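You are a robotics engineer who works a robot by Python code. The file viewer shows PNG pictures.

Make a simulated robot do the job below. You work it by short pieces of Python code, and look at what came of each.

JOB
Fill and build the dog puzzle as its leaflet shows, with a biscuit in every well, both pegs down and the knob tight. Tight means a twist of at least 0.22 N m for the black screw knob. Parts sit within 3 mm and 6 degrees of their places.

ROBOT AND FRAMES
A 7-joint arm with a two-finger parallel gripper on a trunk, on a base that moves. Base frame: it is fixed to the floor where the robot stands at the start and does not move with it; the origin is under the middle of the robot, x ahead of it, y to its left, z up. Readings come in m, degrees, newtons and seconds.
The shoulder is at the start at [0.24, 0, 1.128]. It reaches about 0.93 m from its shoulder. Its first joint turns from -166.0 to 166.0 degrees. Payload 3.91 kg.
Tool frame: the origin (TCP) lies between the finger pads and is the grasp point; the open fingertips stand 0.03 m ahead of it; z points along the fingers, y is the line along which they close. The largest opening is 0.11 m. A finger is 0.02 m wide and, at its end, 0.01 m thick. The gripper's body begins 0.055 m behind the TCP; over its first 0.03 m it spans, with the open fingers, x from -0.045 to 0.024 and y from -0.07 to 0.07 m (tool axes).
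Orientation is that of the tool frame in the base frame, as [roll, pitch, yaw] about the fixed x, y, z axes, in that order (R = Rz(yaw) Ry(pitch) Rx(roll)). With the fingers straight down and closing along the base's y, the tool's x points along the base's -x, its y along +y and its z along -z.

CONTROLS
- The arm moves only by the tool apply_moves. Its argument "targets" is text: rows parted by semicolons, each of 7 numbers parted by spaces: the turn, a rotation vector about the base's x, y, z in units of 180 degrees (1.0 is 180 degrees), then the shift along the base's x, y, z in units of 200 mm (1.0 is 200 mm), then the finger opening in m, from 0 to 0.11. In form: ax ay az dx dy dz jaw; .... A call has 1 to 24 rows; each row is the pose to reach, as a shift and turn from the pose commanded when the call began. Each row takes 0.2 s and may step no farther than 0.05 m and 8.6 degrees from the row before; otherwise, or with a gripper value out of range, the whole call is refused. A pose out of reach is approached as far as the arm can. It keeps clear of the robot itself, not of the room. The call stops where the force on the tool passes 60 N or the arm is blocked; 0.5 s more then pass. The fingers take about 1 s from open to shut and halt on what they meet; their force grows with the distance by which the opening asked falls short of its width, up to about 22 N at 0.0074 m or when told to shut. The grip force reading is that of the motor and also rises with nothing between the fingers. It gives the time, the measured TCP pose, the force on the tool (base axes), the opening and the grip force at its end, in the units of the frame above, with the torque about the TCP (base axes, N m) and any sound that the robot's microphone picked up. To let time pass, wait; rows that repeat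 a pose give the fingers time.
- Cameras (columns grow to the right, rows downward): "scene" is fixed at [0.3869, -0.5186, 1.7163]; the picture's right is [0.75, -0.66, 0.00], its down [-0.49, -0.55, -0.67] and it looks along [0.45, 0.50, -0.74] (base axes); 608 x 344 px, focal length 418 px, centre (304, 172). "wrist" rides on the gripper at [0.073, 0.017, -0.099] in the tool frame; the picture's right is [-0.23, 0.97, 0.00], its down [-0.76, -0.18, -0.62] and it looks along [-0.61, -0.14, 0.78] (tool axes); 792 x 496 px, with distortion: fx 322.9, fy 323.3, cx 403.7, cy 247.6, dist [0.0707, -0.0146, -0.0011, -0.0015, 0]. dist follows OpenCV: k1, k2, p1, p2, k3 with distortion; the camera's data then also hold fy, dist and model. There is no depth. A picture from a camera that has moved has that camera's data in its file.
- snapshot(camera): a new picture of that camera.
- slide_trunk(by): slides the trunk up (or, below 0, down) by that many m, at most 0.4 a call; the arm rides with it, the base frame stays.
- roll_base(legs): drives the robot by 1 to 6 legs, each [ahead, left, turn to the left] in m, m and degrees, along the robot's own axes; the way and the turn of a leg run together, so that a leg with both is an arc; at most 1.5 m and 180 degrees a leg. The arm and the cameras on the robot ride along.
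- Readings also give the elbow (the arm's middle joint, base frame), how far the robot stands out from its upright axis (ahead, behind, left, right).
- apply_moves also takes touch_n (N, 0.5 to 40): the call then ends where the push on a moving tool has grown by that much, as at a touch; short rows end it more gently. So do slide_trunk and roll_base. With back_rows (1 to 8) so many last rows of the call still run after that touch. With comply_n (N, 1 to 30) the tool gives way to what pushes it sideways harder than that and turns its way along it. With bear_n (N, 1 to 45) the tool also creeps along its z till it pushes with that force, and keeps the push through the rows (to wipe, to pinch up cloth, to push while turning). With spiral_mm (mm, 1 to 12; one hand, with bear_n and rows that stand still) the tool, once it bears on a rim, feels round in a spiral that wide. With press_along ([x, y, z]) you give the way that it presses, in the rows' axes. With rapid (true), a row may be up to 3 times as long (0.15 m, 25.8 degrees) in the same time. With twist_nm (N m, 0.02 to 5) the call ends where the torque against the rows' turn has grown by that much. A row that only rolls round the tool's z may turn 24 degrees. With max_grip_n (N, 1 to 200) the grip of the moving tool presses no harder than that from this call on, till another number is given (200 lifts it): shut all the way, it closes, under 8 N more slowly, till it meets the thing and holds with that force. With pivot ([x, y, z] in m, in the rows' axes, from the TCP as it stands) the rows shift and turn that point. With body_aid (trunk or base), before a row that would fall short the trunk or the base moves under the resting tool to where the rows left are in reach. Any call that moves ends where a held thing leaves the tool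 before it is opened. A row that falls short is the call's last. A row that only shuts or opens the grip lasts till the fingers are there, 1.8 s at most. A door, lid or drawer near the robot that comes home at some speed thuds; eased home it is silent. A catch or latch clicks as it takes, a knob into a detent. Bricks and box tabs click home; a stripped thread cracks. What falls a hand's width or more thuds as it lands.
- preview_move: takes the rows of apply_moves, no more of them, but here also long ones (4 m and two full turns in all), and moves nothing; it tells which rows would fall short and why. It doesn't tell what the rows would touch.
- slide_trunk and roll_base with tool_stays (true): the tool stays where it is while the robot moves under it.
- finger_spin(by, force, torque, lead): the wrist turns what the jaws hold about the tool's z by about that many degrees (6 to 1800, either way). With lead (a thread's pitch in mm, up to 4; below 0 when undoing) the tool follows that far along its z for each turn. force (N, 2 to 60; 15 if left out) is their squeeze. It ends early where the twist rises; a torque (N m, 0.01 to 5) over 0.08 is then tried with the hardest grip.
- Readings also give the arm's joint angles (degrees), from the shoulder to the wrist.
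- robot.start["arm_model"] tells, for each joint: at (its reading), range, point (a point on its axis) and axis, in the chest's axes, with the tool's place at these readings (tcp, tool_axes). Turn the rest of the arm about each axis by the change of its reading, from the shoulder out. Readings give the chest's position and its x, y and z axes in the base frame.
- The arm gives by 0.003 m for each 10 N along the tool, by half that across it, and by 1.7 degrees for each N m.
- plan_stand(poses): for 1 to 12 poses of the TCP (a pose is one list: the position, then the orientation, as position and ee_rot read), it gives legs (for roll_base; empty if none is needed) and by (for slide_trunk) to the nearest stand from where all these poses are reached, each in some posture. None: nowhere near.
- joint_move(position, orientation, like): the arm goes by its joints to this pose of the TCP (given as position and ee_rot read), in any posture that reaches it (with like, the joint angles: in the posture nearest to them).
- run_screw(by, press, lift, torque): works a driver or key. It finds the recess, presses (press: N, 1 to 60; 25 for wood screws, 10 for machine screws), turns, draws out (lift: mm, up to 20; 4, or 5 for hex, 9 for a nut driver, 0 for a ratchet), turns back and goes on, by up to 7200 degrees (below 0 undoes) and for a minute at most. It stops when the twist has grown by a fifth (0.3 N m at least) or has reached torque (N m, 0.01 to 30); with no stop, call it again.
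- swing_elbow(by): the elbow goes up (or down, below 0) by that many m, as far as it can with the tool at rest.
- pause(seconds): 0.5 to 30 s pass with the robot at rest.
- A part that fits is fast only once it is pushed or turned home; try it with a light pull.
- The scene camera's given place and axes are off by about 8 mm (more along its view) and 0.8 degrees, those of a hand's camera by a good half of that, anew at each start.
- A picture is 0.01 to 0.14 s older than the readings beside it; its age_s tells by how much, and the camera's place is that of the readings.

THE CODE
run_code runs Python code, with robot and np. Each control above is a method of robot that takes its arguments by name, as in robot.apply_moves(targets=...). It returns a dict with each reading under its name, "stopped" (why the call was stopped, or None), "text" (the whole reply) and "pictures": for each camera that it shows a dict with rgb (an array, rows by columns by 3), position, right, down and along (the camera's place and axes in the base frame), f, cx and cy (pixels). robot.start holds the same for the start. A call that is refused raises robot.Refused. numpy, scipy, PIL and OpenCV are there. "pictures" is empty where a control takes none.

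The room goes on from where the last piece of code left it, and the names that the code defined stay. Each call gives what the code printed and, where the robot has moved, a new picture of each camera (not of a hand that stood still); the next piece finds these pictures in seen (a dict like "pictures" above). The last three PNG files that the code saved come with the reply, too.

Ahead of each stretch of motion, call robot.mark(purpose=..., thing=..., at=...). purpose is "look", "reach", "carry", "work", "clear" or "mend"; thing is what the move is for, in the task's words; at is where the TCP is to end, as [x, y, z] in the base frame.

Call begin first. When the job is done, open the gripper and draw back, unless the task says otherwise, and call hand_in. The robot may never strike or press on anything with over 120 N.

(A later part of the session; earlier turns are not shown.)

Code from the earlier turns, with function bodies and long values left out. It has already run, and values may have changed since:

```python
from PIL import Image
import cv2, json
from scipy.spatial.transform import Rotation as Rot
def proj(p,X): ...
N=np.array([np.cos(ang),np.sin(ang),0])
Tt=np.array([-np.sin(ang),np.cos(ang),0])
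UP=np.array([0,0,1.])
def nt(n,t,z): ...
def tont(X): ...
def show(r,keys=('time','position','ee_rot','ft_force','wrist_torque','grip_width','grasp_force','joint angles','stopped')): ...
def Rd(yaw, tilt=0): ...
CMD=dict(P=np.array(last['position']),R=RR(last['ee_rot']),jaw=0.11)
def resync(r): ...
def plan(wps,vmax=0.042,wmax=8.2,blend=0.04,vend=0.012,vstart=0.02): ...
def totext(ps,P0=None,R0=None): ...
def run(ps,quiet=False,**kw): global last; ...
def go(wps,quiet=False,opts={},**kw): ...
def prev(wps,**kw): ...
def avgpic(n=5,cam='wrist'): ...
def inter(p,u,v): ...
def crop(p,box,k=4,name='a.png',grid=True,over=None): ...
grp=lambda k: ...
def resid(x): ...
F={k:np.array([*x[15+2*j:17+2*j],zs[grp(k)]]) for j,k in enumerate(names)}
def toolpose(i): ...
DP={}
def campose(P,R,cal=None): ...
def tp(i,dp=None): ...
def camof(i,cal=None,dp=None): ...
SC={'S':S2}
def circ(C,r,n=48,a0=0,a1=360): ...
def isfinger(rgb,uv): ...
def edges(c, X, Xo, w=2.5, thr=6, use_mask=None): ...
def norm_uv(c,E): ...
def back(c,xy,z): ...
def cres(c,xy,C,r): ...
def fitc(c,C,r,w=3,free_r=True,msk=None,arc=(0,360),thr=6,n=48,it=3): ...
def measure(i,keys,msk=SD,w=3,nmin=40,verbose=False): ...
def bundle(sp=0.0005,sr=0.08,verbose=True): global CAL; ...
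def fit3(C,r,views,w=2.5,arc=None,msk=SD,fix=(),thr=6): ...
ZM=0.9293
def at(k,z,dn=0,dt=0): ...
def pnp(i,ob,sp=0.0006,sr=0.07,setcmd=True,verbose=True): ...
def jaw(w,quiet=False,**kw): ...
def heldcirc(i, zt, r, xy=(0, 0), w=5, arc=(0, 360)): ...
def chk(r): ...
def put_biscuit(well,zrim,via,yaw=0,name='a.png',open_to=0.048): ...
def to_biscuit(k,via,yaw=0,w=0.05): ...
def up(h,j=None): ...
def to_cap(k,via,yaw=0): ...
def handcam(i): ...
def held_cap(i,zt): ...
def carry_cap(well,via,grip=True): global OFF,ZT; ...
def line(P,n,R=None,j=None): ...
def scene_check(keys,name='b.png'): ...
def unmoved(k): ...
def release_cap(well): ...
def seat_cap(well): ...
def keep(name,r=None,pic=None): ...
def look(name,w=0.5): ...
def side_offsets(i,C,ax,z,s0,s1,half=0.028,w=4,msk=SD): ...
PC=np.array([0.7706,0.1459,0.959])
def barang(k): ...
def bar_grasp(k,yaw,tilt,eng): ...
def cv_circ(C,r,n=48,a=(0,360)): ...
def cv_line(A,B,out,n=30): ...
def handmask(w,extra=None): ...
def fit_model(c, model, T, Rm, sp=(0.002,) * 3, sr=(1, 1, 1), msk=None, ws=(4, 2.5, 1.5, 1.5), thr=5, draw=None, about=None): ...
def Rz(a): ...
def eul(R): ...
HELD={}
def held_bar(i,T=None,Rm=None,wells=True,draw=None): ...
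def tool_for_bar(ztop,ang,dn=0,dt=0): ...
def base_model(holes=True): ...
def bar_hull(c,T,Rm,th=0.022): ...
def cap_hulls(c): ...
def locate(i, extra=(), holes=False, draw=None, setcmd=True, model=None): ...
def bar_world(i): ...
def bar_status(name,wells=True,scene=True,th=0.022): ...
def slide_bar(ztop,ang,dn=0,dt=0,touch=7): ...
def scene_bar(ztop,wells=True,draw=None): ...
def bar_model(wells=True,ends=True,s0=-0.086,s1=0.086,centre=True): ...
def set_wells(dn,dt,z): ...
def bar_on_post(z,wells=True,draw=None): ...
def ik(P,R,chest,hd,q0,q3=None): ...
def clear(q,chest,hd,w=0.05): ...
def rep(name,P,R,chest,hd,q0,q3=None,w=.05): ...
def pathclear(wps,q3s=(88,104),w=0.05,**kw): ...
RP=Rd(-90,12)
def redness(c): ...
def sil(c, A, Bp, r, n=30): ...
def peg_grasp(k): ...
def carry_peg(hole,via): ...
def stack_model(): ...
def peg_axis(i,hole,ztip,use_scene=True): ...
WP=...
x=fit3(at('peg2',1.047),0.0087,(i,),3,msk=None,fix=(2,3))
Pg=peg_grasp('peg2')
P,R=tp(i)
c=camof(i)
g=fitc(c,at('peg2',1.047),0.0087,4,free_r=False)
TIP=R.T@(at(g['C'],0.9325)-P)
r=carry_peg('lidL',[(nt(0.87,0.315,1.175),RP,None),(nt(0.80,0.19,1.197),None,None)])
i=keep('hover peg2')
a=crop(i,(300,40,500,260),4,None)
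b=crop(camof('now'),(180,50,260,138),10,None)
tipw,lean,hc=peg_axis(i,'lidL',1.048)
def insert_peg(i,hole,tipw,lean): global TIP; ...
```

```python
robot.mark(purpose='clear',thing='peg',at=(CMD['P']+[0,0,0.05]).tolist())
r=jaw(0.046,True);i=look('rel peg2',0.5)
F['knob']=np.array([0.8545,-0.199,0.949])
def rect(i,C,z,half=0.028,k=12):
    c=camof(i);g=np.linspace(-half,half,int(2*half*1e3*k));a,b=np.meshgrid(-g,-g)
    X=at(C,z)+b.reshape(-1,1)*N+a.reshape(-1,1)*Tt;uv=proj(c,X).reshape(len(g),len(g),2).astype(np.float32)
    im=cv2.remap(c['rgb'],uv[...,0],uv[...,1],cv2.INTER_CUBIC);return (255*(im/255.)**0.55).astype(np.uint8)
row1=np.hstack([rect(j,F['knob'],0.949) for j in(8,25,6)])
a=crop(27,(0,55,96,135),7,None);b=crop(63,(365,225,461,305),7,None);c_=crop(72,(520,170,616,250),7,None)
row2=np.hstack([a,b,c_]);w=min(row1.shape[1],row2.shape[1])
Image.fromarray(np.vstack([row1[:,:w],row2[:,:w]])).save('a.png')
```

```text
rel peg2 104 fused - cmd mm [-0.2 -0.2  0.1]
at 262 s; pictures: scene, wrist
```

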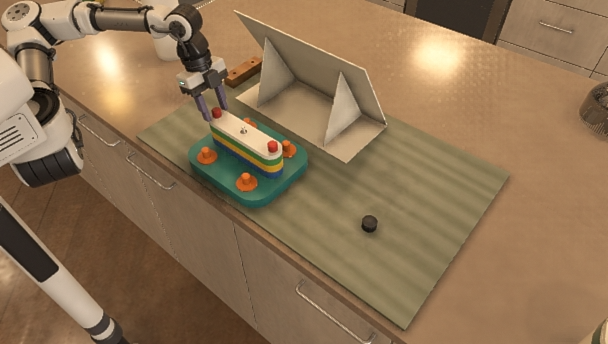

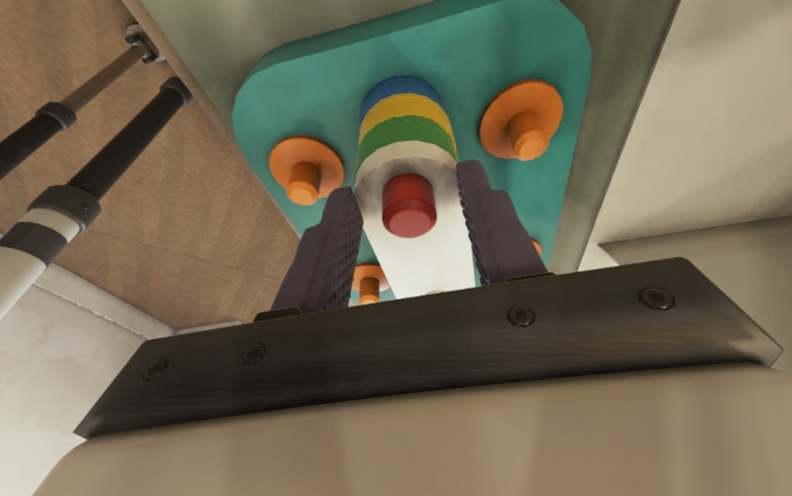

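View /workdir/runs/start0/a.png

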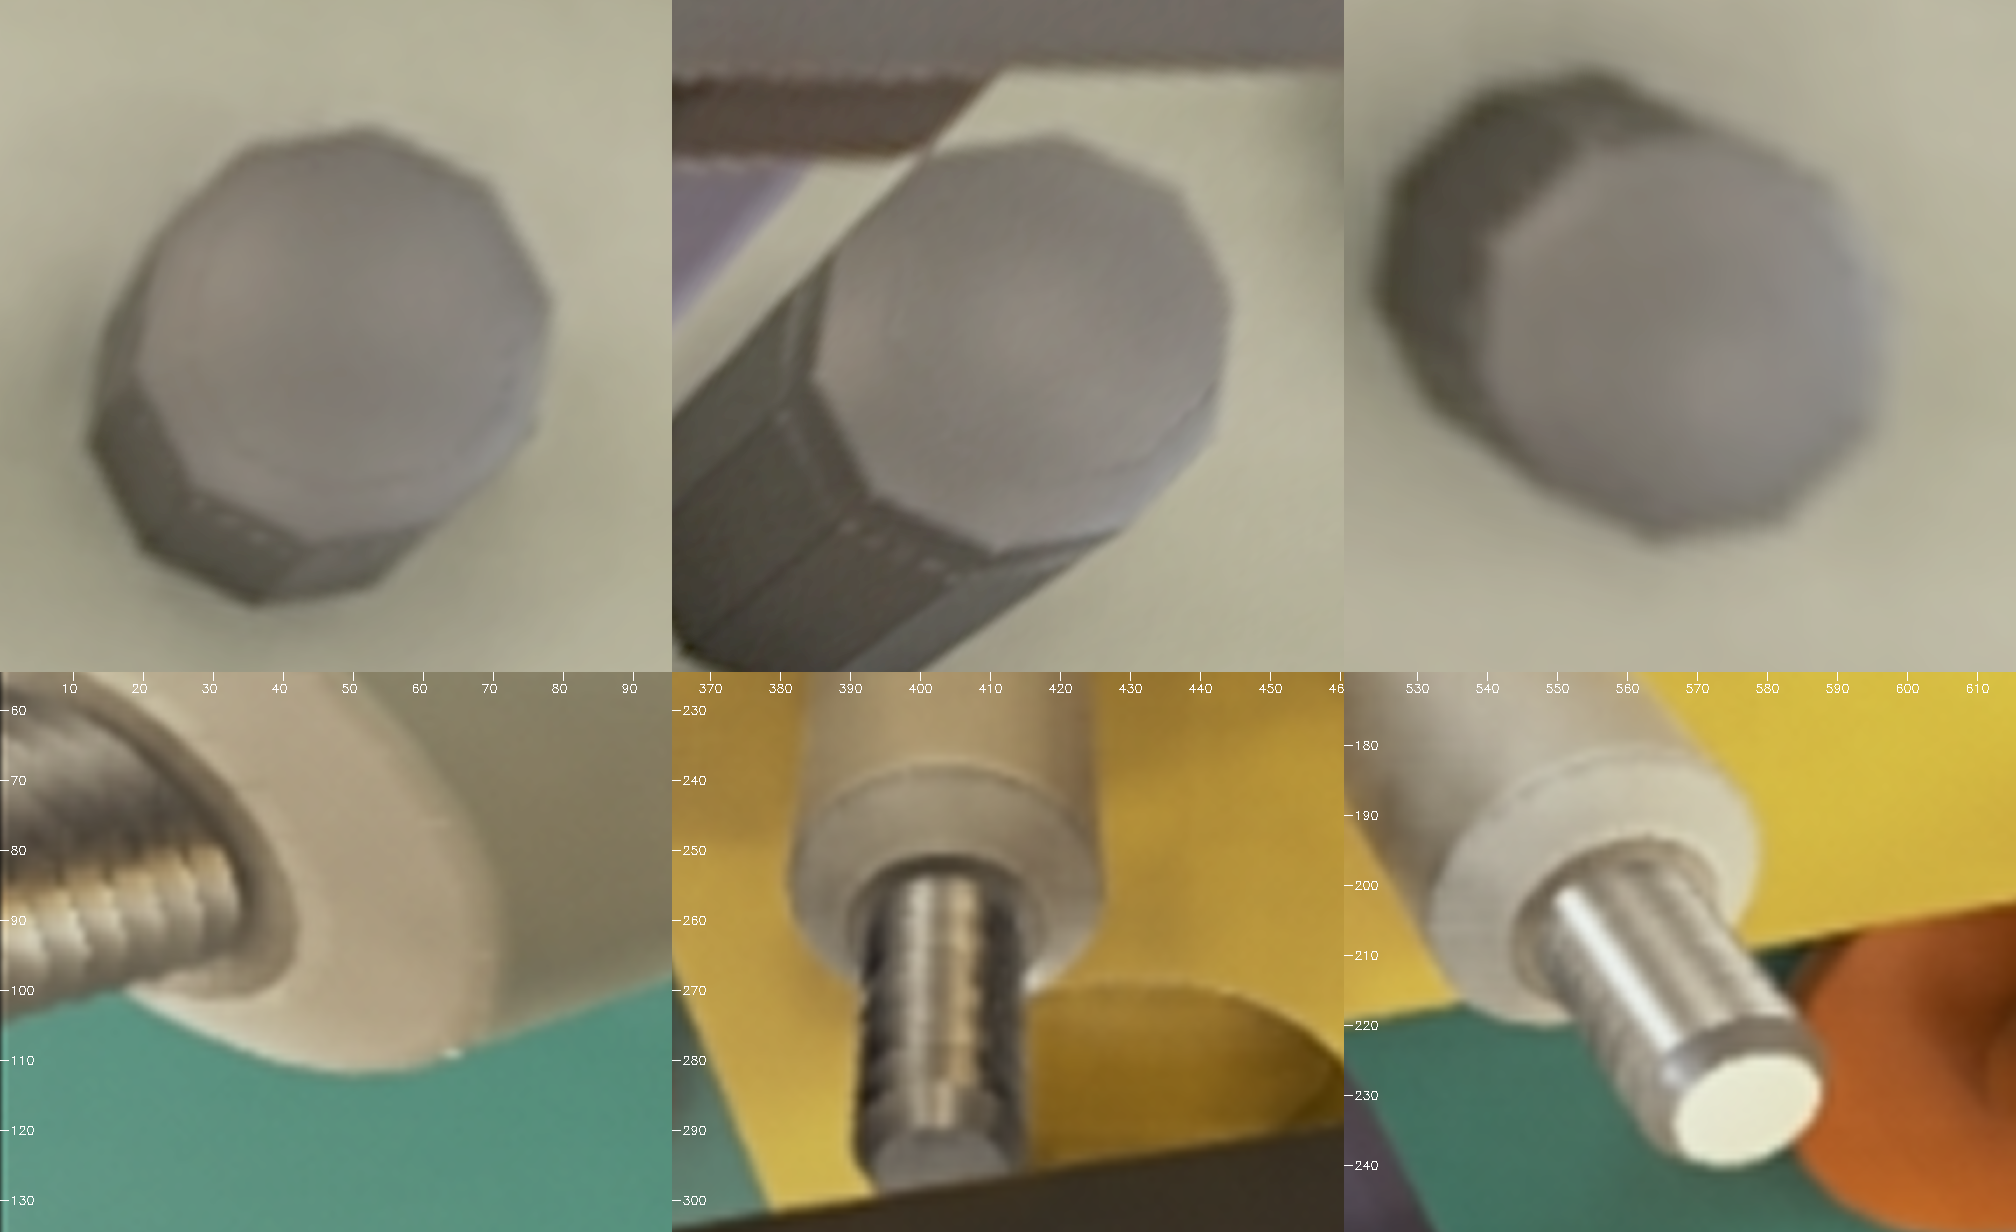

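```python
c=camof(27);print('px per mm pic27',np.linalg.norm(np.diff(proj(c,[at(PC,1.038)+nt(0.003,0.002,0),at(PC,1.039)+nt(0.003,0.002,0)]),axis=0)))
c=camof(63);print('px per mm pic63',np.linalg.norm(np.diff(proj(c,[at(PC,1.042,0,.004),at(PC,1.043,0,.004)]),axis=0)))
def knob_model(Rk=0.0177):
    m=[]
    for k in range(10):
        a,b=np.radians([36*k,36*k+36]);A=Rk*np.array([np.cos(a),np.sin(a),0]);Bp=Rk*np.array([np.cos(b),np.sin(b),0])
        m.append(cv_line(A+.15*(Bp-A),A+.85*(Bp-A),(A+Bp)/np.linalg.norm(A+Bp),8))
    return m
def bright(c):
    c=dict(c);c['rgb']=(255*(c['rgb']/255.)**0.55).astype(np.float32);return c
for j in(8,25):
    f=fit_model(bright(camof(j)),knob_model(),F['knob'],Rz(-8.3),sp=(2e-3,2e-3,1e-5),sr=(.01,.01,4),ws=(2.5,1.5,1.5),thr=3);print(tont(f['T']),eul(f['R']),f['n'],f['of'],f['med'])
RK=Rd(-8.5);Pg=at('knob',0.9638)
WP=[up(0.05),(nt(0.80,-0.15,1.125),Rd(-45,4),0.054),(Pg+[0,0,0.09],RK,0.054),(Pg+[0,0,0.035],RK,0.054)]
prev(WP+[(Pg,None,None)]);assert pathclear(WP+[(Pg,None,None)],q3s=(75,100),w=.054)>0.025
robot.mark(purpose='reach',thing='black screw knob',at=Pg.tolist())
r=chk(go(WP));i=look('over knob',0.5)
f=fit_model(bright(camof(i)),knob_model(),F['knob'],Rz(-8.3),sp=(2e-3,2e-3,1e-5),sr=(.01,.01,4),ws=(4,2.5,1.5,1.5),thr=3,draw=('a.png',(340,110,480,240),6));print(tont(f['T']),tont(f['T']-F['knob'])*1e3,eul(f['R']),f['n'],f['of'],f['med'])
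```

```text
px per mm pic27 4.476374485475123
px per mm pic63 2.0870011661244314
[ 0.8137 -0.3295  0.949 ] [ 0.    0.   -8.41] 69 74 0.2
[ 0.813  -0.3302  0.949 ] [-0.   -0.   -8.95] 80 80 0.16
17 every row is in reach
least clearance mm {'elbow': 155, 'fore': 147, 'wrist': 159, 'neck': 144, 'body': 103, 'fing': 149, 'cam': 164}
time=265.2 | position=[0.8557, -0.1992, 1.0003] | ee_rot=[179.7, 0.2, -179.6] | ft_force=[-0.2, 0.7, -0.8] | wrist_torque=[0.03, 0.0, 0.02] | grip_width=0.0533 | grasp_force=0.2 | joint angles=[16.9, 99.8, 97.7, 69.5, -101.7, -86.5, -76.4] | stopped=None
   > joints allow a turn about the tool's z of: [250.0, -100.0]
   nt [ 0.8146 -0.3292  1.0003] err mm [ 1.2 -0.2  1.5] deg [ 0.3 -0.2  0. ] rows 16 chest z 1.1647
   over knob 105 fused - cmd mm [0.5 0.1 1.4]
Traceback (most recent call last):
  File "code82", line 19, in <module>
    f=fit_model(bright(camof(i)),knob_model(),F['knob'],Rz(-8.3),sp=(2e-3,2e-3,1e-5),sr=(.01,.01,4),ws=(4,2.5,1.5,1.5),thr=3,draw=('a.png',(340,110,480,240),6));print(tont(f['T']),tont(f['T']-F['knob'])*1e3,eul(f['R']),f['n'],f['of'],f['med'])
  File "code42", line 41, in fit_model
    crop(c,draw[1],draw[2],draw[0],over=[(al,(255,0,255)),(Es[np.abs(e)<0.7],(0,255,0))])
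    ~~~~^^^^^^^^^^^^^^^^^^^^^^^^^^^^^^^^^^^^^^^^^^^^^^^^^^^^^^^^^^^^^^^^^^^^^^^^^^^^^^^^^
  File "code11", line 16, in crop
    if name: Image.fromarray(im).save(name)
             ~~~~~~~~~~~~~~~^^^^
TypeError: Cannot handle this data type: (1, 1, 3), <f4
at 265 s; pictures: scene, wrist
```

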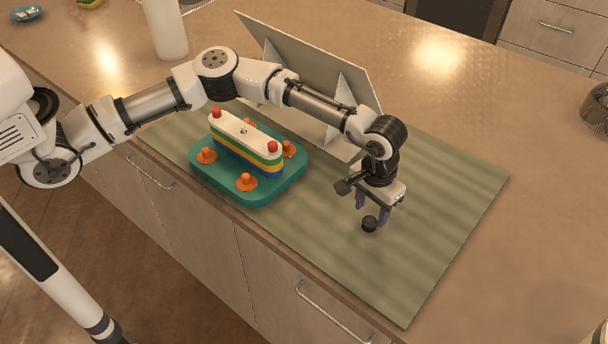

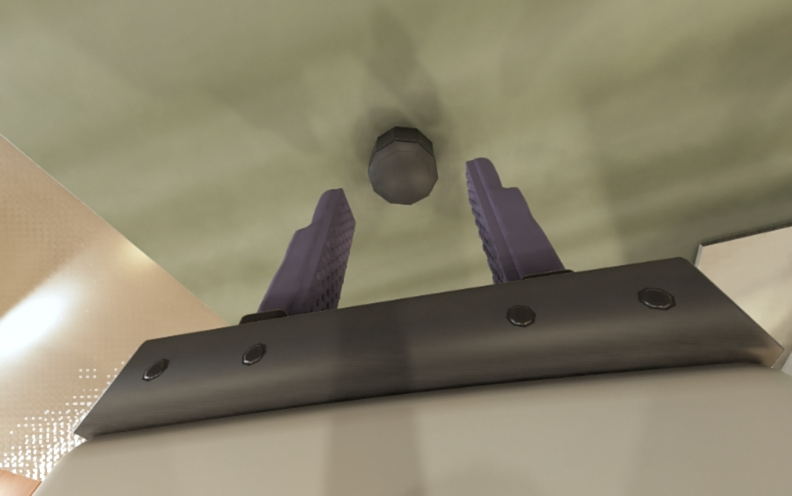

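```python
def bright(c):
    c=dict(c);c['rgb']=(255*(c['rgb']/255.)**0.55).round().astype(np.uint8);return c
f=fit_model(bright(camof(i)),knob_model(),F['knob'],Rz(-8.3),sp=(2e-3,2e-3,1e-5),sr=(.01,.01,4),ws=(4,2.5,1.5,1.5),thr=3,draw=('a.png',(340,110,480,240),6));print(tont(f['T']),tont(f['T']-F['knob'])*1e3,eul(f['R']),f['n'],f['of'],f['med'])
ims=[]
for j in(27,63,59,55,68):
    c=camof(j);az=np.arctan2(*(c['position']-PC)[[1,0]])
    a,z=np.meshgrid(az+np.linspace(-1.4,1.4,260),np.linspace(1.051,1.036,600))
    X=np.stack([PC[0]+.004*np.cos(a),PC[1]+.004*np.sin(a),z],-1).reshape(-1,3);uv=proj(c,X).reshape(600,260,2).astype(np.float32)
    im=cv2.remap(c['rgb'],uv[...,0],uv[...,1],cv2.INTER_CUBIC)
    for k in range(15): cv2.line(im,(0,40*k),(10,40*k),(255,0,0),1)
    ims.append(im)
Image.fromarray(np.hstack(ims)).save('b.png')
```

```text
[ 0.8142 -0.3305  0.949 ] [ 0.7932 -1.7419  0.0001] [ 0.    0.   -8.82] 71 79 0.14
at 265 s; pictures: a.png, b.png
```

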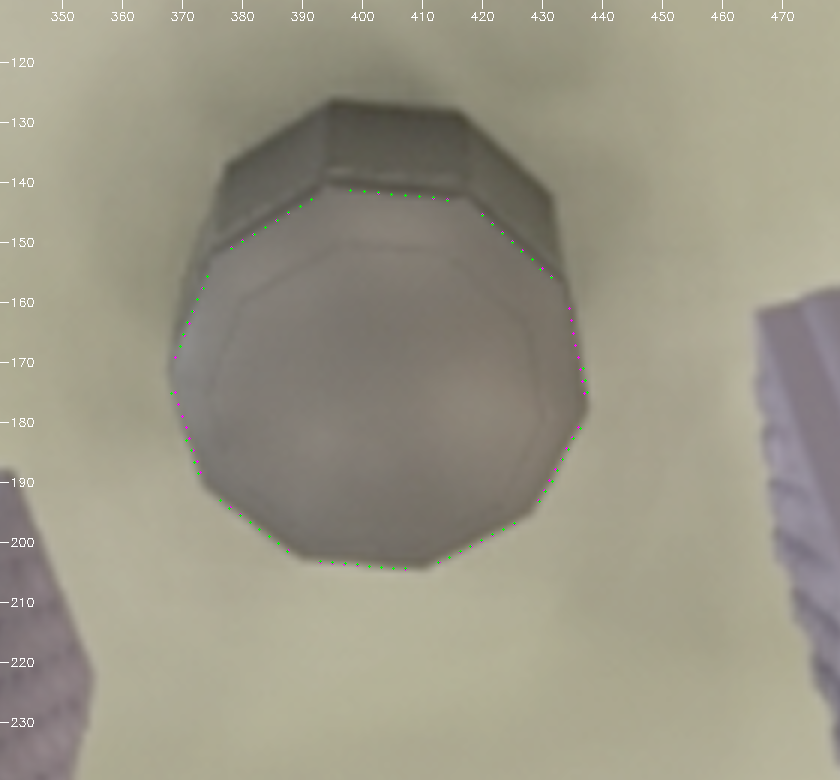

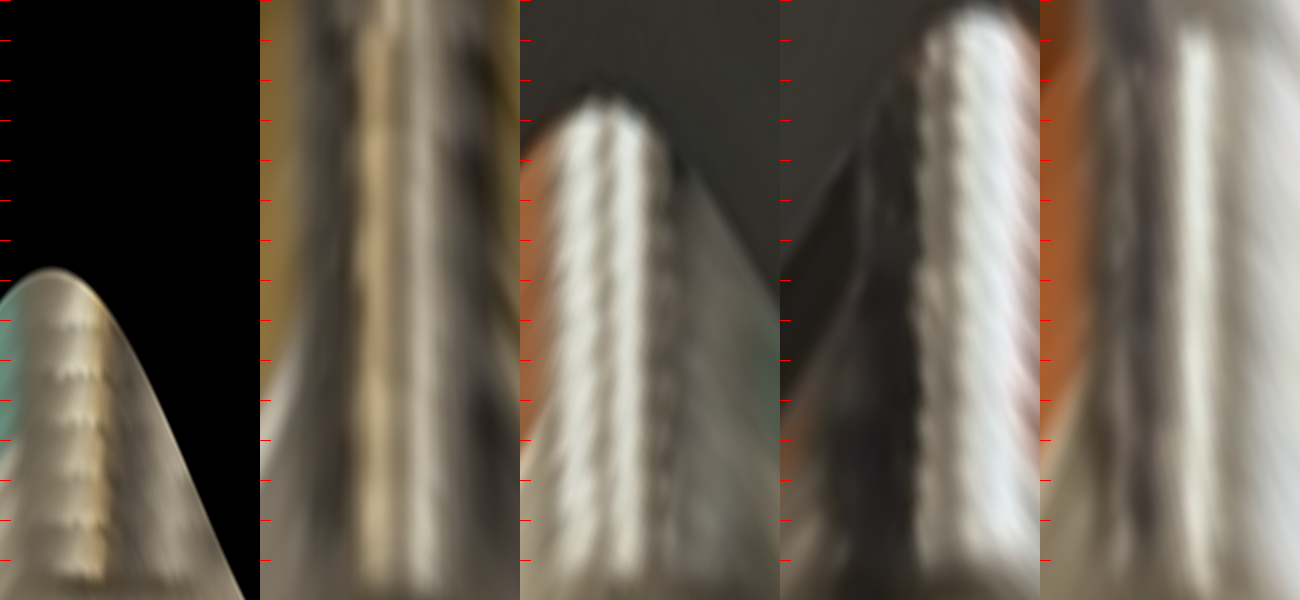

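```python
F['knob']=f['T'].copy();CMD['P']=CMD['P']+0.6*(tp(i)[0]-CMD['P'])
RK=Rd(-8.8);Pg=at('knob',0.9638)
r=chk(go([(Pg,RK,0.054)],True));i=look('pre knob',0.5)
def knob_in_hand(i,T,Rm,draw=None,free_z=False):
    P,R=tp(i)
    f=fit_model(bright(camof(i)),knob_model(),T,Rm,sp=(2e-3,2e-3,1e-3 if free_z else 1e-5),sr=(.01,.01,4),ws=(4,2.5,1.5,1.5),thr=3,draw=draw,msk=None)
    HELD['T']=R.T@(f['T']-P);HELD['R']=R.T@f['R'];print('knob in hand mm',(HELD['T']*1e3).round(2),'world',tont(f['T']),eul(f['R']),f['n'],f['of'],f['med']);return f
f=knob_in_hand(i,F['knob'],Rz(-8.8))
if abs(HELD['T'][0])>0.0011:
    P,R=tp(i);r=run([(CMD['P']+0.8*HELD['T'][0]*R[:,0],CMD['R'],0.054)],True);print('centred')
r=jaw(0.0,max_grip_n=200);i=look('grip knob',0.4)
f=knob_in_hand(i,F['knob'],Rz(-8.8),draw=('a.png',(340,130,480,260),6))
```

```text
pre knob 106 fused - cmd mm [-0.4  0.4 -1.2]
knob in hand mm [ 0.3   0.22 13.64] world [ 0.8137 -0.3298  0.949 ] [ 0.    0.   -8.71] 74 80 0.15
time=267.2 | position=[0.8543, -0.1996, 0.9622] | ee_rot=[179.8, 0.2, -179.7] | ft_force=[0.1, 0.5, 0.4] | wrist_torque=[-0.04, 0.01, 0.0] | grip_width=0.0351 | grasp_force=22.1 | joint angles=[17.3, 97.3, 99.9, 69.5, -100.1, -83.6, -76.6] | stopped=None
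   > mean force: [0.24, -0.17, -0.06]
   > joints allow a turn about the tool's z of: [240.0, -100.0]
   nt [ 0.8131 -0.3294  0.9622] err mm [-1.1  0.8 -1. ] deg [ 0.14 -0.14  0.14] rows 1 chest z 1.1633
   grip knob 107 fused - cmd mm [ 0.   0.4 -0.6]
knob in hand mm [ 0.44 -0.13 13.64] world [ 0.8137 -0.33    0.949 ] [ 0.    0.   -8.65] 76 79 0.15
at 267 s; pictures: scene, wrist, a.png
```

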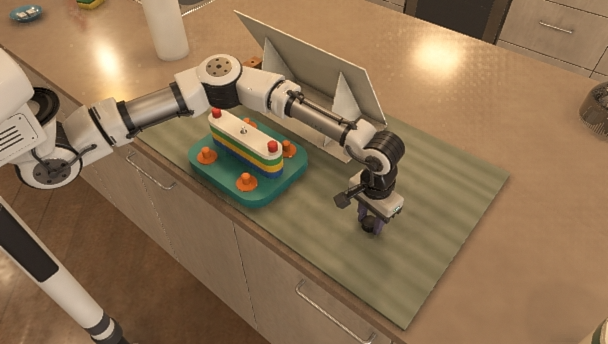

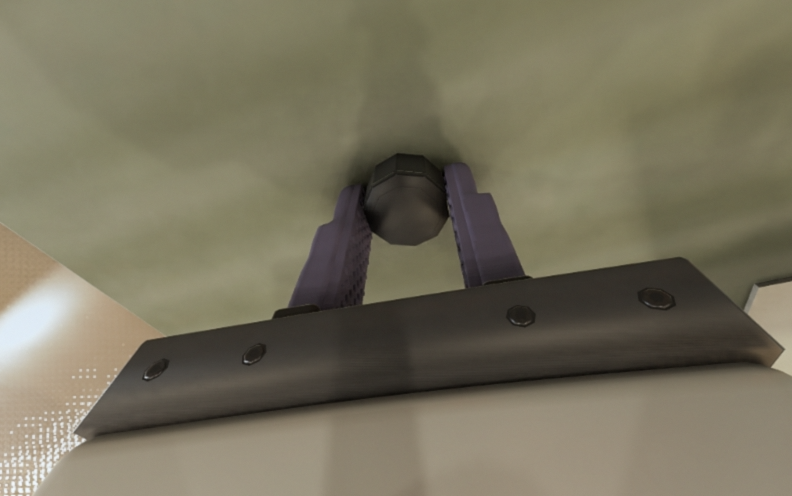

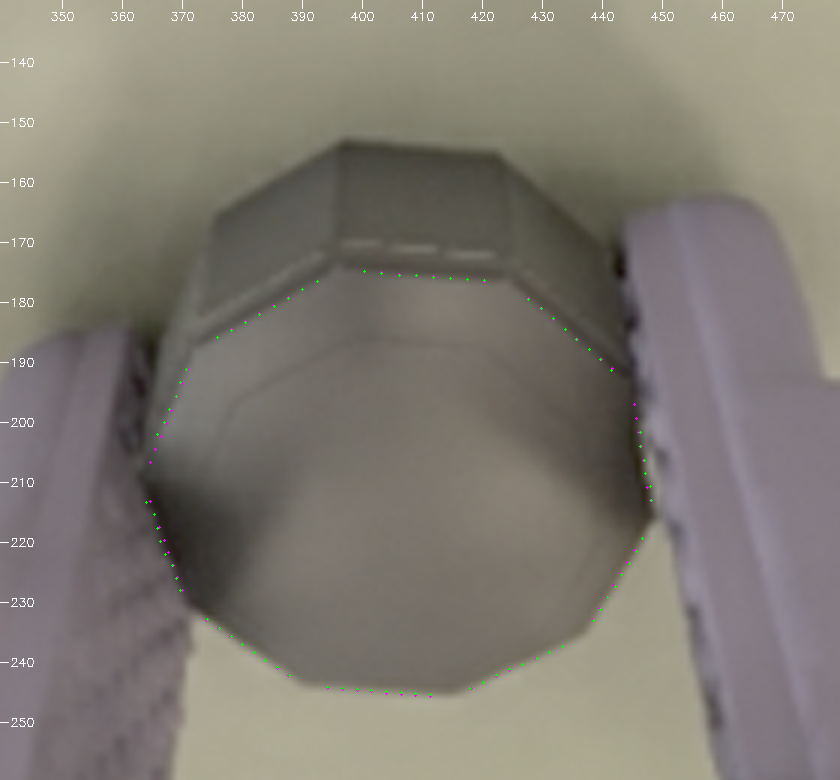

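```python
KB=tp(i)[0][2]-ZM;print('TCP above knob bottom',KB)
RH=Rd(65);Ph=at(PC,1.0565+KB)-RH@np.array([HELD['T'][0],HELD['T'][1],0])
WP=[up(0.11),(nt(0.795,-0.14,1.125),Rd(35),None),(Ph+[0,0,0.025],RH,None),(Ph,RH,None)]
prev(WP+[(Ph-[0,0,.02],None,None)]);assert pathclear(WP,q3s=(75,100),w=.036)>0.025
robot.mark(purpose='carry',thing='black screw knob',at=(Ph-[0,0,.007]).tolist())
r=chk(go(WP));i=keep('hover knob')
def cyl_hull(c,C,r,z0,z1):
    X=np.vstack([circ(at(C,z0),r,16),circ(at(C,z1),r,16)]);d=X-c['position']
    return [proj(c,X)] if ((d@c['along'])/np.linalg.norm(d,axis=1)).min()>0.3 else []
def stack_model2():
    m=base_model(False);Q=Rz(90-8.9)
    for X,Xo in bar_model(False,centre=False)[2:]: m.append((X@Q.T+[0.0001,-0.0003,0.078],Xo@Q.T+[0.0001,-0.0003,0.078]))
    return m
def knob_status(i,draw=None,held=True,z=None):
    DP.pop(i,None);c=camof(i);P,R=tp(i);zt=P[2]-HELD['T'][2] if z is None else z
    ex=cyl_hull(c,P,0.019,zt-0.02,zt+0.001)+cyl_hull(c,F['lidL'],0.013,1.037,1.058)+cyl_hull(c,F['lidR'],0.013,1.037,1.058)
    locate(i,ex,model=stack_model2(),draw=draw);P,R=tp(i)
    if held:
        f=knob_in_hand(i,P+R@HELD['T'],R@HELD['R']);print('knob - post mm',(tont(f['T']-PC)*1e3).round(2),'bottom z',round(P[2]-KB,4),'tool lean deg',np.degrees(tont(R[:,2]))[:2].round(2));return f
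f=knob_status(i,draw=('a.png',(100,0,700,330),2))
SC['now']=avgpic(3,'scene');crop(camof('now'),(200,85,300,165),10,'b.png');
```

```text
TCP above knob bottom 0.03333972314215716
15 every row is in reach
least clearance mm {'elbow': 155, 'fore': 148, 'wrist': 161, 'neck': 143, 'body': 108, 'fing': 159, 'cam': 221}
time=270.7 | position=[0.7711, 0.1461, 1.0896] | ee_rot=[-179.9, 0.0, -106.4] | ft_force=[-0.8, -0.6, -0.4] | wrist_torque=[0.02, -0.02, 0.0] | grip_width=0.0351 | grasp_force=22.5 | joint angles=[-43.7, 107.3, 77.9, 121.5, -110.8, -90.8, -144.1] | stopped=None
   > joints allow a turn about the tool's z of: [320.0, -30.0]
   nt [0.7844 0.025  1.0896] err mm [ 0.5 -0.3 -0.2] deg [-0.03 -0.1  -0.3 ] rows 15 chest z 1.1631
locate 108 [ 0.06 -0.57  1.19] [-0.02  0.    0.  ] 171 174 0.13 | pose - cmd [0.6 0.1 1. ]
knob in hand mm [ 0.53 -0.19 13.64] world [0.7845 0.0248 1.0772] [-0.32  0.19 64.55] 59 66 0.18
knob - post mm [  0.64  -0.09 118.18] bottom z 1.0575 tool lean deg [ 0.11 -0.06]
at 271 s; pictures: scene, wrist, a.png, b.png
```

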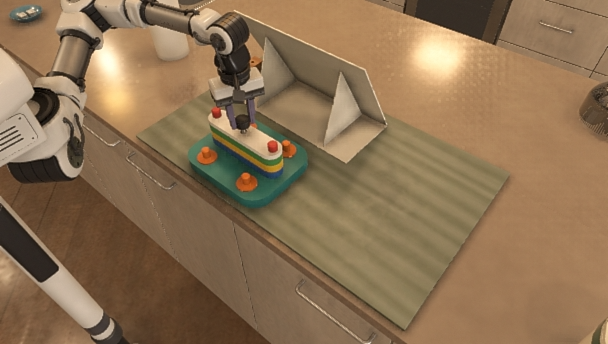

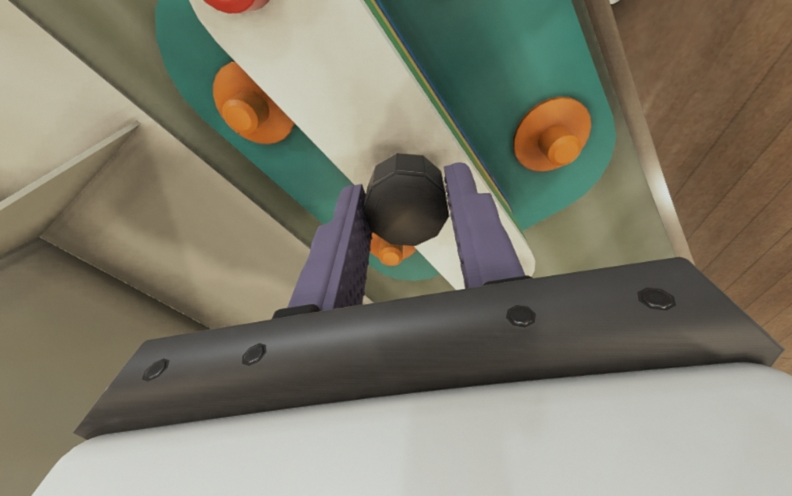

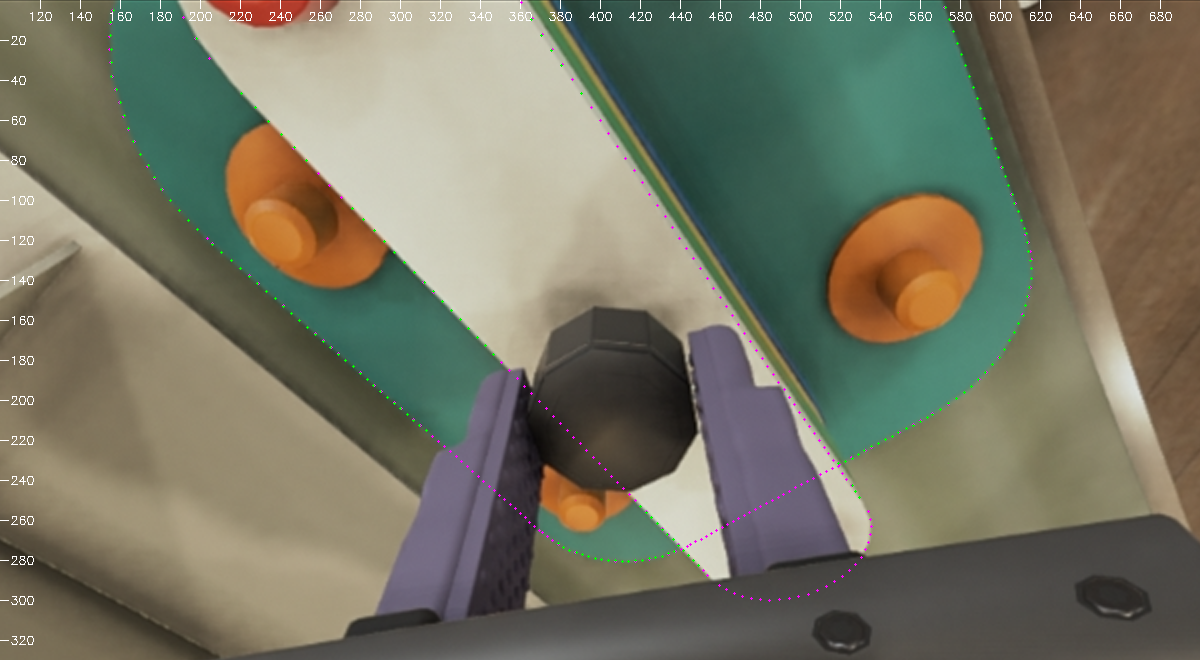

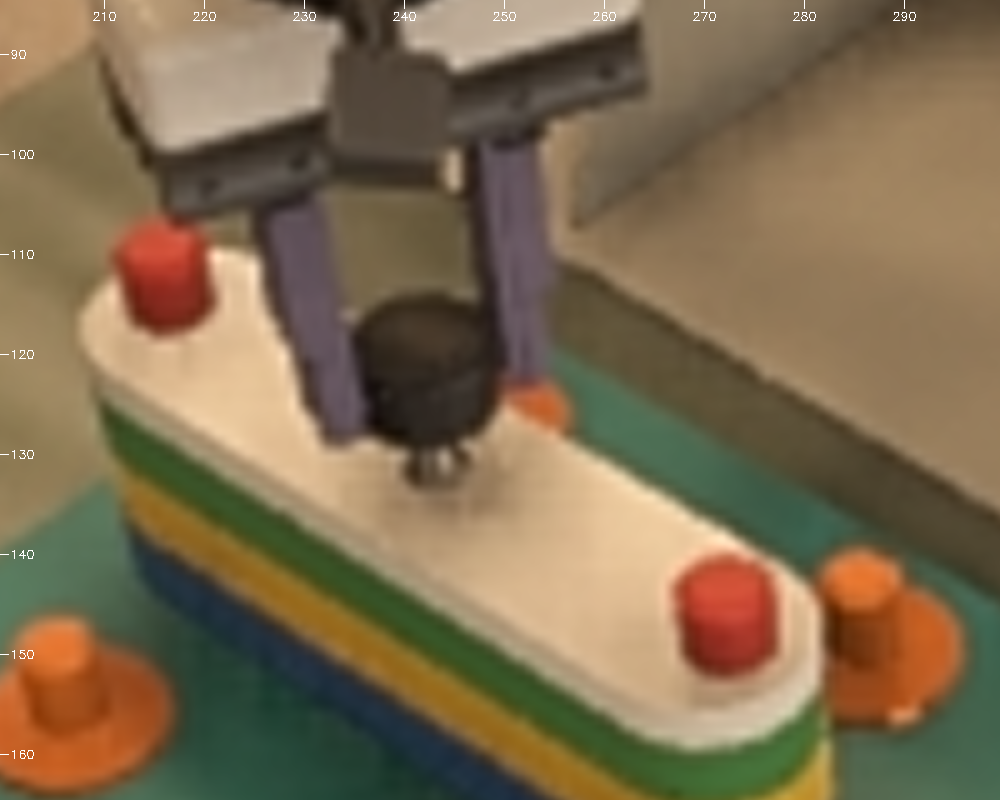

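```python
P0=CMD['P']+nt(-0.0004,0.0001,0)
ps=[(P0+[0,0,-h],CMD['R'],0.0) for h in np.arange(0.003,0.0191,0.002)]
r=run(ps,touch_n=3);i=keep('knob touch');f=knob_status(i)
```

```text
time=272.9 | position=[0.77, 0.1454, 1.0758] | ee_rot=[-179.9, 0.0, -106.4] | ft_force=[0.7, 0.4, 0.1] | wrist_torque=[0.01, 0.04, 0.02] | grip_width=0.0351 | grasp_force=22.0 | joint angles=[-43.6, 106.3, 79.6, 122.4, -109.1, -89.8, -144.6] | stopped=stopped in row 9: the force on the tool changed by as much as was asked; the commanded pose now lies on the row's line, as far along as the tool got
   > joints allow a turn about the tool's z of: [320.0, -30.0]
   > stopped in row 9: the force on the tool changed by as much as was asked; the commanded pose now lies on the row's line, as far along as the tool got
   nt [0.7832 0.0245 1.0758] err mm [-0.8 -1.1  4. ] deg [ 0.01  0.02 -0.01] rows 9 chest z 1.1631
locate 109 [-0.03 -0.05  0.26] [-0.03  0.02 -0.  ] 164 167 0.17 | pose - cmd [ 0.8  1.2 -0.1]
knob in hand mm [ 0.62 -0.18 13.64] world [0.7841 0.0249 1.0621] [-0.28  0.14 64.44] 57 64 0.19
knob - post mm [  0.19  -0.01 103.09] bottom z 1.0424 tool lean deg [0.1  0.01]
at 273 s; pictures: scene, wrist
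```

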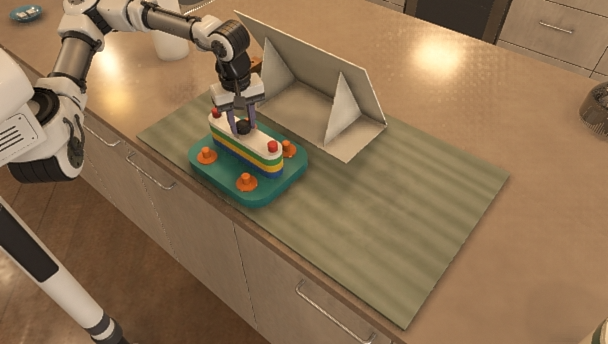

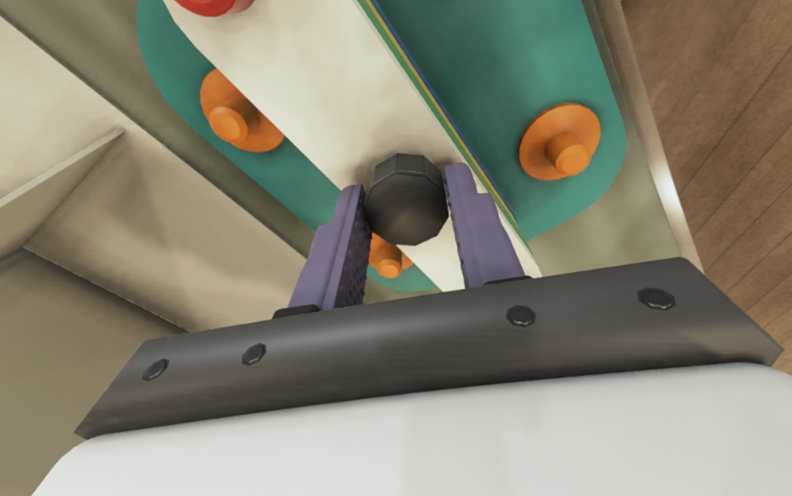

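```python
def turn_rows(angles,off=None,dz=0):
    z=CMD['R'][:,2];rows=[]
    for a in angles:
        Q=Rot.from_rotvec(z*np.radians(a)).as_matrix();d=np.zeros(3) if off is None else off-Q@off
        d=d+z*dz*a/360
        rows.append(' '.join(f'{x:.5f}' for x in[*(z*a/180),*(d/0.2),0.0]))
    return '; '.join(rows)
robot.mark(purpose='work',thing='black screw knob',at=at(PC,1.037+KB).tolist())
off=CMD['R']@np.array([HELD['T'][0],0,0])
angs=[0,6,18]+list(range(36,289,18))+[298,302]
try: r=robot.apply_moves(targets=turn_rows(angs,off),bear_n=4,twist_nm=0.15)
except robot.Refused as e:
    print('refused',e);r=robot.apply_moves(targets=turn_rows(angs),bear_n=4,twist_nm=0.15)
last=r;resync(r);show(r);i=keep('turn1');f=knob_status(i)
```

```text
time=277.4 | position=[0.7695, 0.1455, 1.0739] | ee_rot=[180.0, 0.1, -48.2] | ft_force=[2.6, 1.7, 3.5] | wrist_torque=[0.06, 0.0, 0.09] | grip_width=0.0351 | grasp_force=21.4 | joint angles=[-35.4, 80.2, 64.9, 122.5, -95.1, -116.4, 151.3] | stopped=None
   > joints allow a turn about the tool's z of: [20.0, -330.0]
locate 110 [ 0.52 -0.24  0.47] [-0.01 -0.04  0.01] 162 162 0.11 | pose - cmd [0.5 0.6 0.7]
knob in hand mm [ 0.59 -0.17 13.64] world [0.7838 0.0248 1.061 ] [ -0.31   0.19 122.95] 74 79 0.25
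knob - post mm [ -0.06  -0.14 101.97] bottom z 1.0413 tool lean deg [0.1  0.06]
at 277 s; pictures: scene, wrist
```

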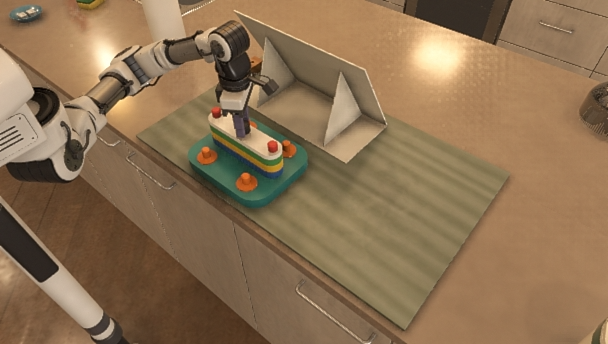

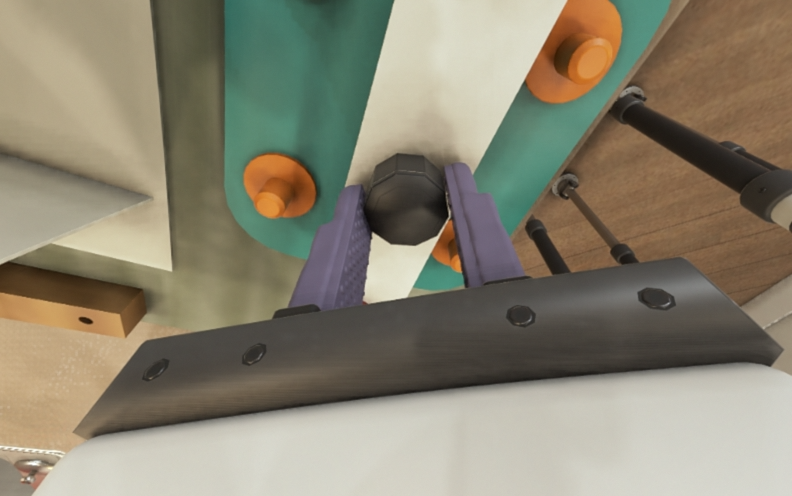

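```python
print(r['elbow'])
r=robot.finger_spin(by=1500,force=15,torque=0.33,lead=1.25);last=r;resync(r);CMD['jaw']=r['grip_width'];print(r['text'])
i=keep('spin1')
```

```text
[0.6652, 0.4528, 1.117]
time: 336.7
position: [0.7701, 0.1462, 1.0702]
ee_rot: [179.2, -0.1, -49.1]
ft_force: [-0.1, 0.0, 0.4]
mean force: [0.16, -0.06, -0.29]
wrist_torque: [-0.04, -0.01, -0.01]
grip_width: 0.0544
grasp_force: 0.0
joint angles: [-36.0, 80.2, 65.9, 122.3, -95.4, -115.1, 152.8]
elbow: [0.6614, 0.4545, 1.1147]
trunk travel left (down, up): [-0.678, 0.004]
robot x, y, heading: [0.1506, 0.1848, 9.2]
stands out: [0.669, 0.34, 0.34, 0.34]
chest position: [0.2878, 0.2063, 1.1653]
chest axes: [[0.9868, 0.1619, 0.0], [-0.1619, 0.9868, 0.0], [0.0, 0.0, 1.0]]
fingers rolled: 900.0
strokes: 6
at 337 s; pictures: scene, wrist
```

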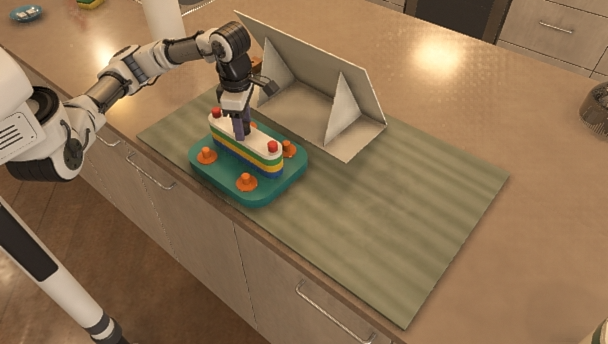

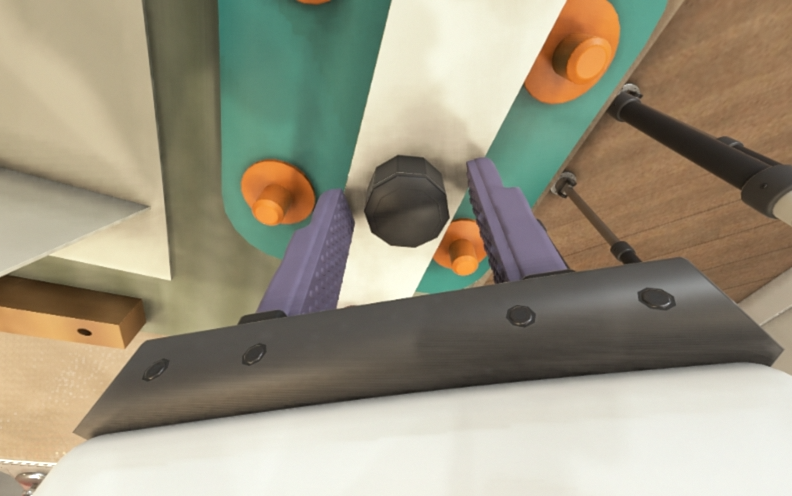

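```python
def knob_height(i):
    knob_status(i,held=False);best=None
    for a in range(0,36,6):
        f=fit_model(bright(camof(i)),knob_model(),at(PC,tp(i)[0][2]-0.0136),Rz(a),sp=(2e-4,2e-4,3e-3),sr=(.01,.01,6),ws=(3,2,1.5,1.5),thr=3)
        if best is None or f['n']>best['n']: best=f
    f=best;print('knob rim: over post mm',(tont(f['T']-PC)*1e3).round(2),'gap to lid mm',round((f['T'][2]-0.0197-1.037)*1e3,2),'angle',eul(f['R'])[2]%36,f['n'],f['of'],f['med']);return f
c0=dict(CMD);f=knob_height(i)
r=robot.finger_spin(by=720,force=15,torque=0.33,lead=1.25);last=r;resync(r);CMD['jaw']=r['grip_width'];print(r['text'])
i=keep('spin2');f=knob_height(i)
```

```text
locate 111 [ 1.08 -0.41  0.67] [-0.01 -0.05 -0.02] 146 146 0.1 | pose - cmd [ 0.6 -0.1  1.1]
knob rim: over post mm [-0.01  0.   99.11] gap to lid mm 1.41 angle 14.47 61 68 0.17
time: 379.2
position: [0.7709, 0.1446, 1.0683]
ee_rot: [-179.6, 0.2, 103.3]
ft_force: [-0.1, 0.2, 0.4]
mean force: [0.26, -0.42, -0.05]
wrist_torque: [0.01, 0.02, 0.03]
grip_width: 0.0541
grasp_force: 0.1
joint angles: [-35.4, 79.4, 65.6, 122.5, -94.4, -116.1, 0.1]
elbow: [0.6631, 0.4517, 1.1123]
trunk travel left (down, up): [-0.68, 0.002]
robot x, y, heading: [0.1506, 0.1848, 9.2]
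stands out: [0.665, 0.34, 0.34, 0.34]
chest position: [0.2878, 0.2063, 1.1653]
chest axes: [[0.9868, 0.1619, 0.0], [-0.1619, 0.9868, 0.0], [0.0, 0.0, 1.0]]
fingers rolled: 258.0
strokes: 5
stopped: the twist at the wrist rose to the torque asked for
locate 112 [0.4  0.29 1.11] [0.03 0.02 0.  ] 168 168 0.13 | pose - cmd [0.1 0.7 1.3]
knob rim: over post mm [-0.04 -0.06 98.11] gap to lid mm 0.41 angle 10.57 67 70 0.19
at 379 s; pictures: scene, wrist
```

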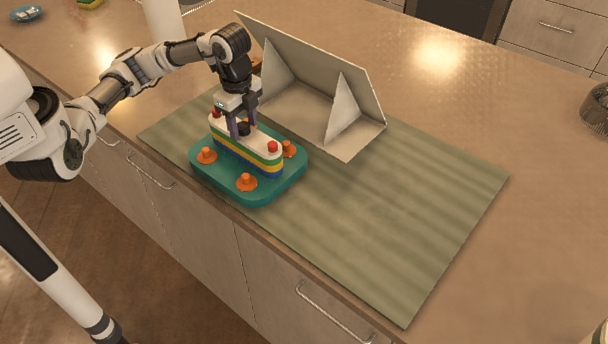

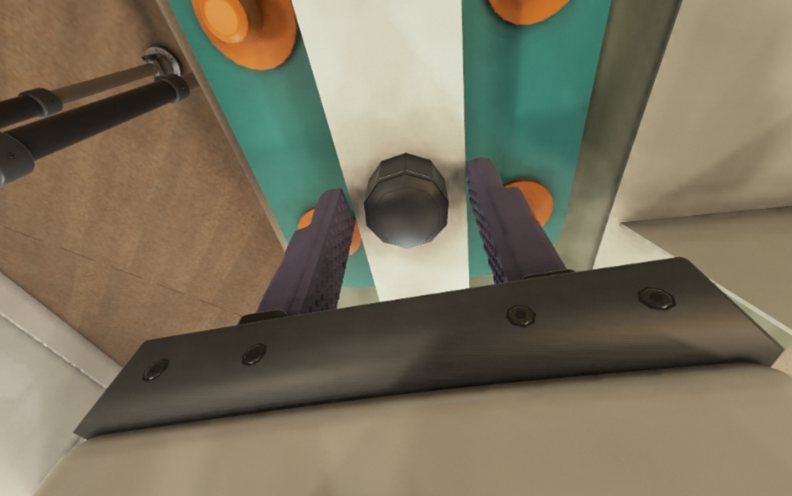

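```python
a0=eul(f['R'])[2]
robot.mark(purpose='work',thing='black screw knob',at=CMD['P'].tolist())
r=jaw(0.0,max_grip_n=200)
r=robot.apply_moves(targets=turn_rows([0.7,1.4,2.1,2.8,3.5,3.5,3.5]),twist_nm=0.45);last=r;resync(r);CMD['jaw']=0.0;show(r)
i=keep('twist');f=knob_height(i);print('knob turned',(eul(f['R'])[2]-a0+18)%36-18)
```

```text
time=380.4 | position=[0.7708, 0.1446, 1.0683] | ee_rot=[-179.6, 0.2, 103.3] | ft_force=[0.9, 0.0, 0.2] | wrist_torque=[0.14, -0.05, 0.02] | grip_width=0.0351 | grasp_force=22.3 | joint angles=[-35.4, 79.4, 65.6, 122.5, -94.4, -116.1, 0.1] | stopped=None
   > mean force: [0.03, 0.34, 0.05]
   > joints allow a turn about the tool's z of: [170.0, -170.0]
   nt [0.7839 0.0236 1.0683] err mm [-0.2 -0.7 -1.3] deg [-0.07 -0.02  0.  ] rows 1 chest z 1.1653
time=383.1 | position=[0.7707, 0.1449, 1.0683] | ee_rot=[-179.9, 0.0, 100.3] | ft_force=[-1.1, -0.7, 0.0] | wrist_torque=[0.05, -0.04, 0.26] | grip_width=0.0351 | grasp_force=22.0 | joint angles=[-38.7, 88.0, 70.7, 122.5, -99.1, -107.3, 4.2] | stopped=None
   > mean force: [-0.74, 0.26, -0.34]
   > joints allow a turn about the tool's z of: [160.0, -190.0]
locate 113 [0.46 0.06 1.02] [ 0.    0.04 -0.01] 146 146 0.13 | pose - cmd [0.1 0.4 1.2]
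knob rim: over post mm [-0.16 -0.08 98.49] gap to lid mm 0.79 angle 10.12 65 72 0.23
knob turned -0.45000000000000284
at 383 s; pictures: scene, wrist
```

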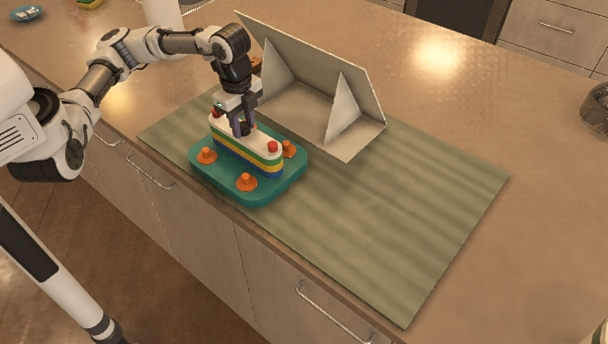

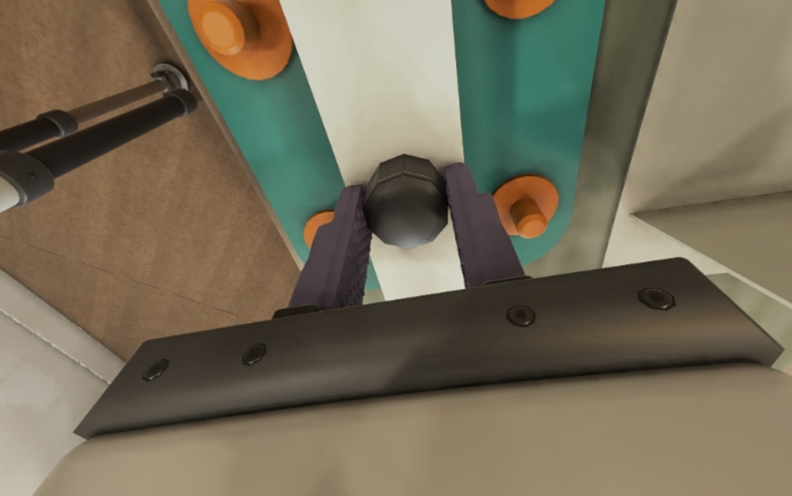

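```python
r=robot.apply_moves(targets=turn_rows([0.7,1.4,2.0,2.0,2.0]),twist_nm=0.22);last=r;resync(r);show(r)
i=keep('twist2');f=knob_height(i);print('knob turned',(eul(f['R'])[2]-a0+18)%36-18)
```

```text
time=385.0 | position=[0.7708, 0.1449, 1.0682] | ee_rot=[-179.6, 0.2, 97.9] | ft_force=[-0.7, -1.3, 0.9] | wrist_torque=[-0.1, 0.21, 0.22] | grip_width=0.0351 | grasp_force=21.7 | joint angles=[-40.2, 92.7, 73.6, 122.3, -101.7, -102.3, 7.6] | stopped=None
   > mean force: [-2.07, -2.02, 0.31]
   > joints allow a turn about the tool's z of: [160.0, -190.0]
locate 114 [0.17 0.21 0.87] [0.03 0.   0.01] 149 150 0.13 | pose - cmd [0.1 0.6 1.3]
knob rim: over post mm [-0.14 -0.01 98.36] gap to lid mm 0.66 angle 10.62 66 75 0.23
knob turned 0.04999999999999716
at 385 s; pictures: scene, wrist
```

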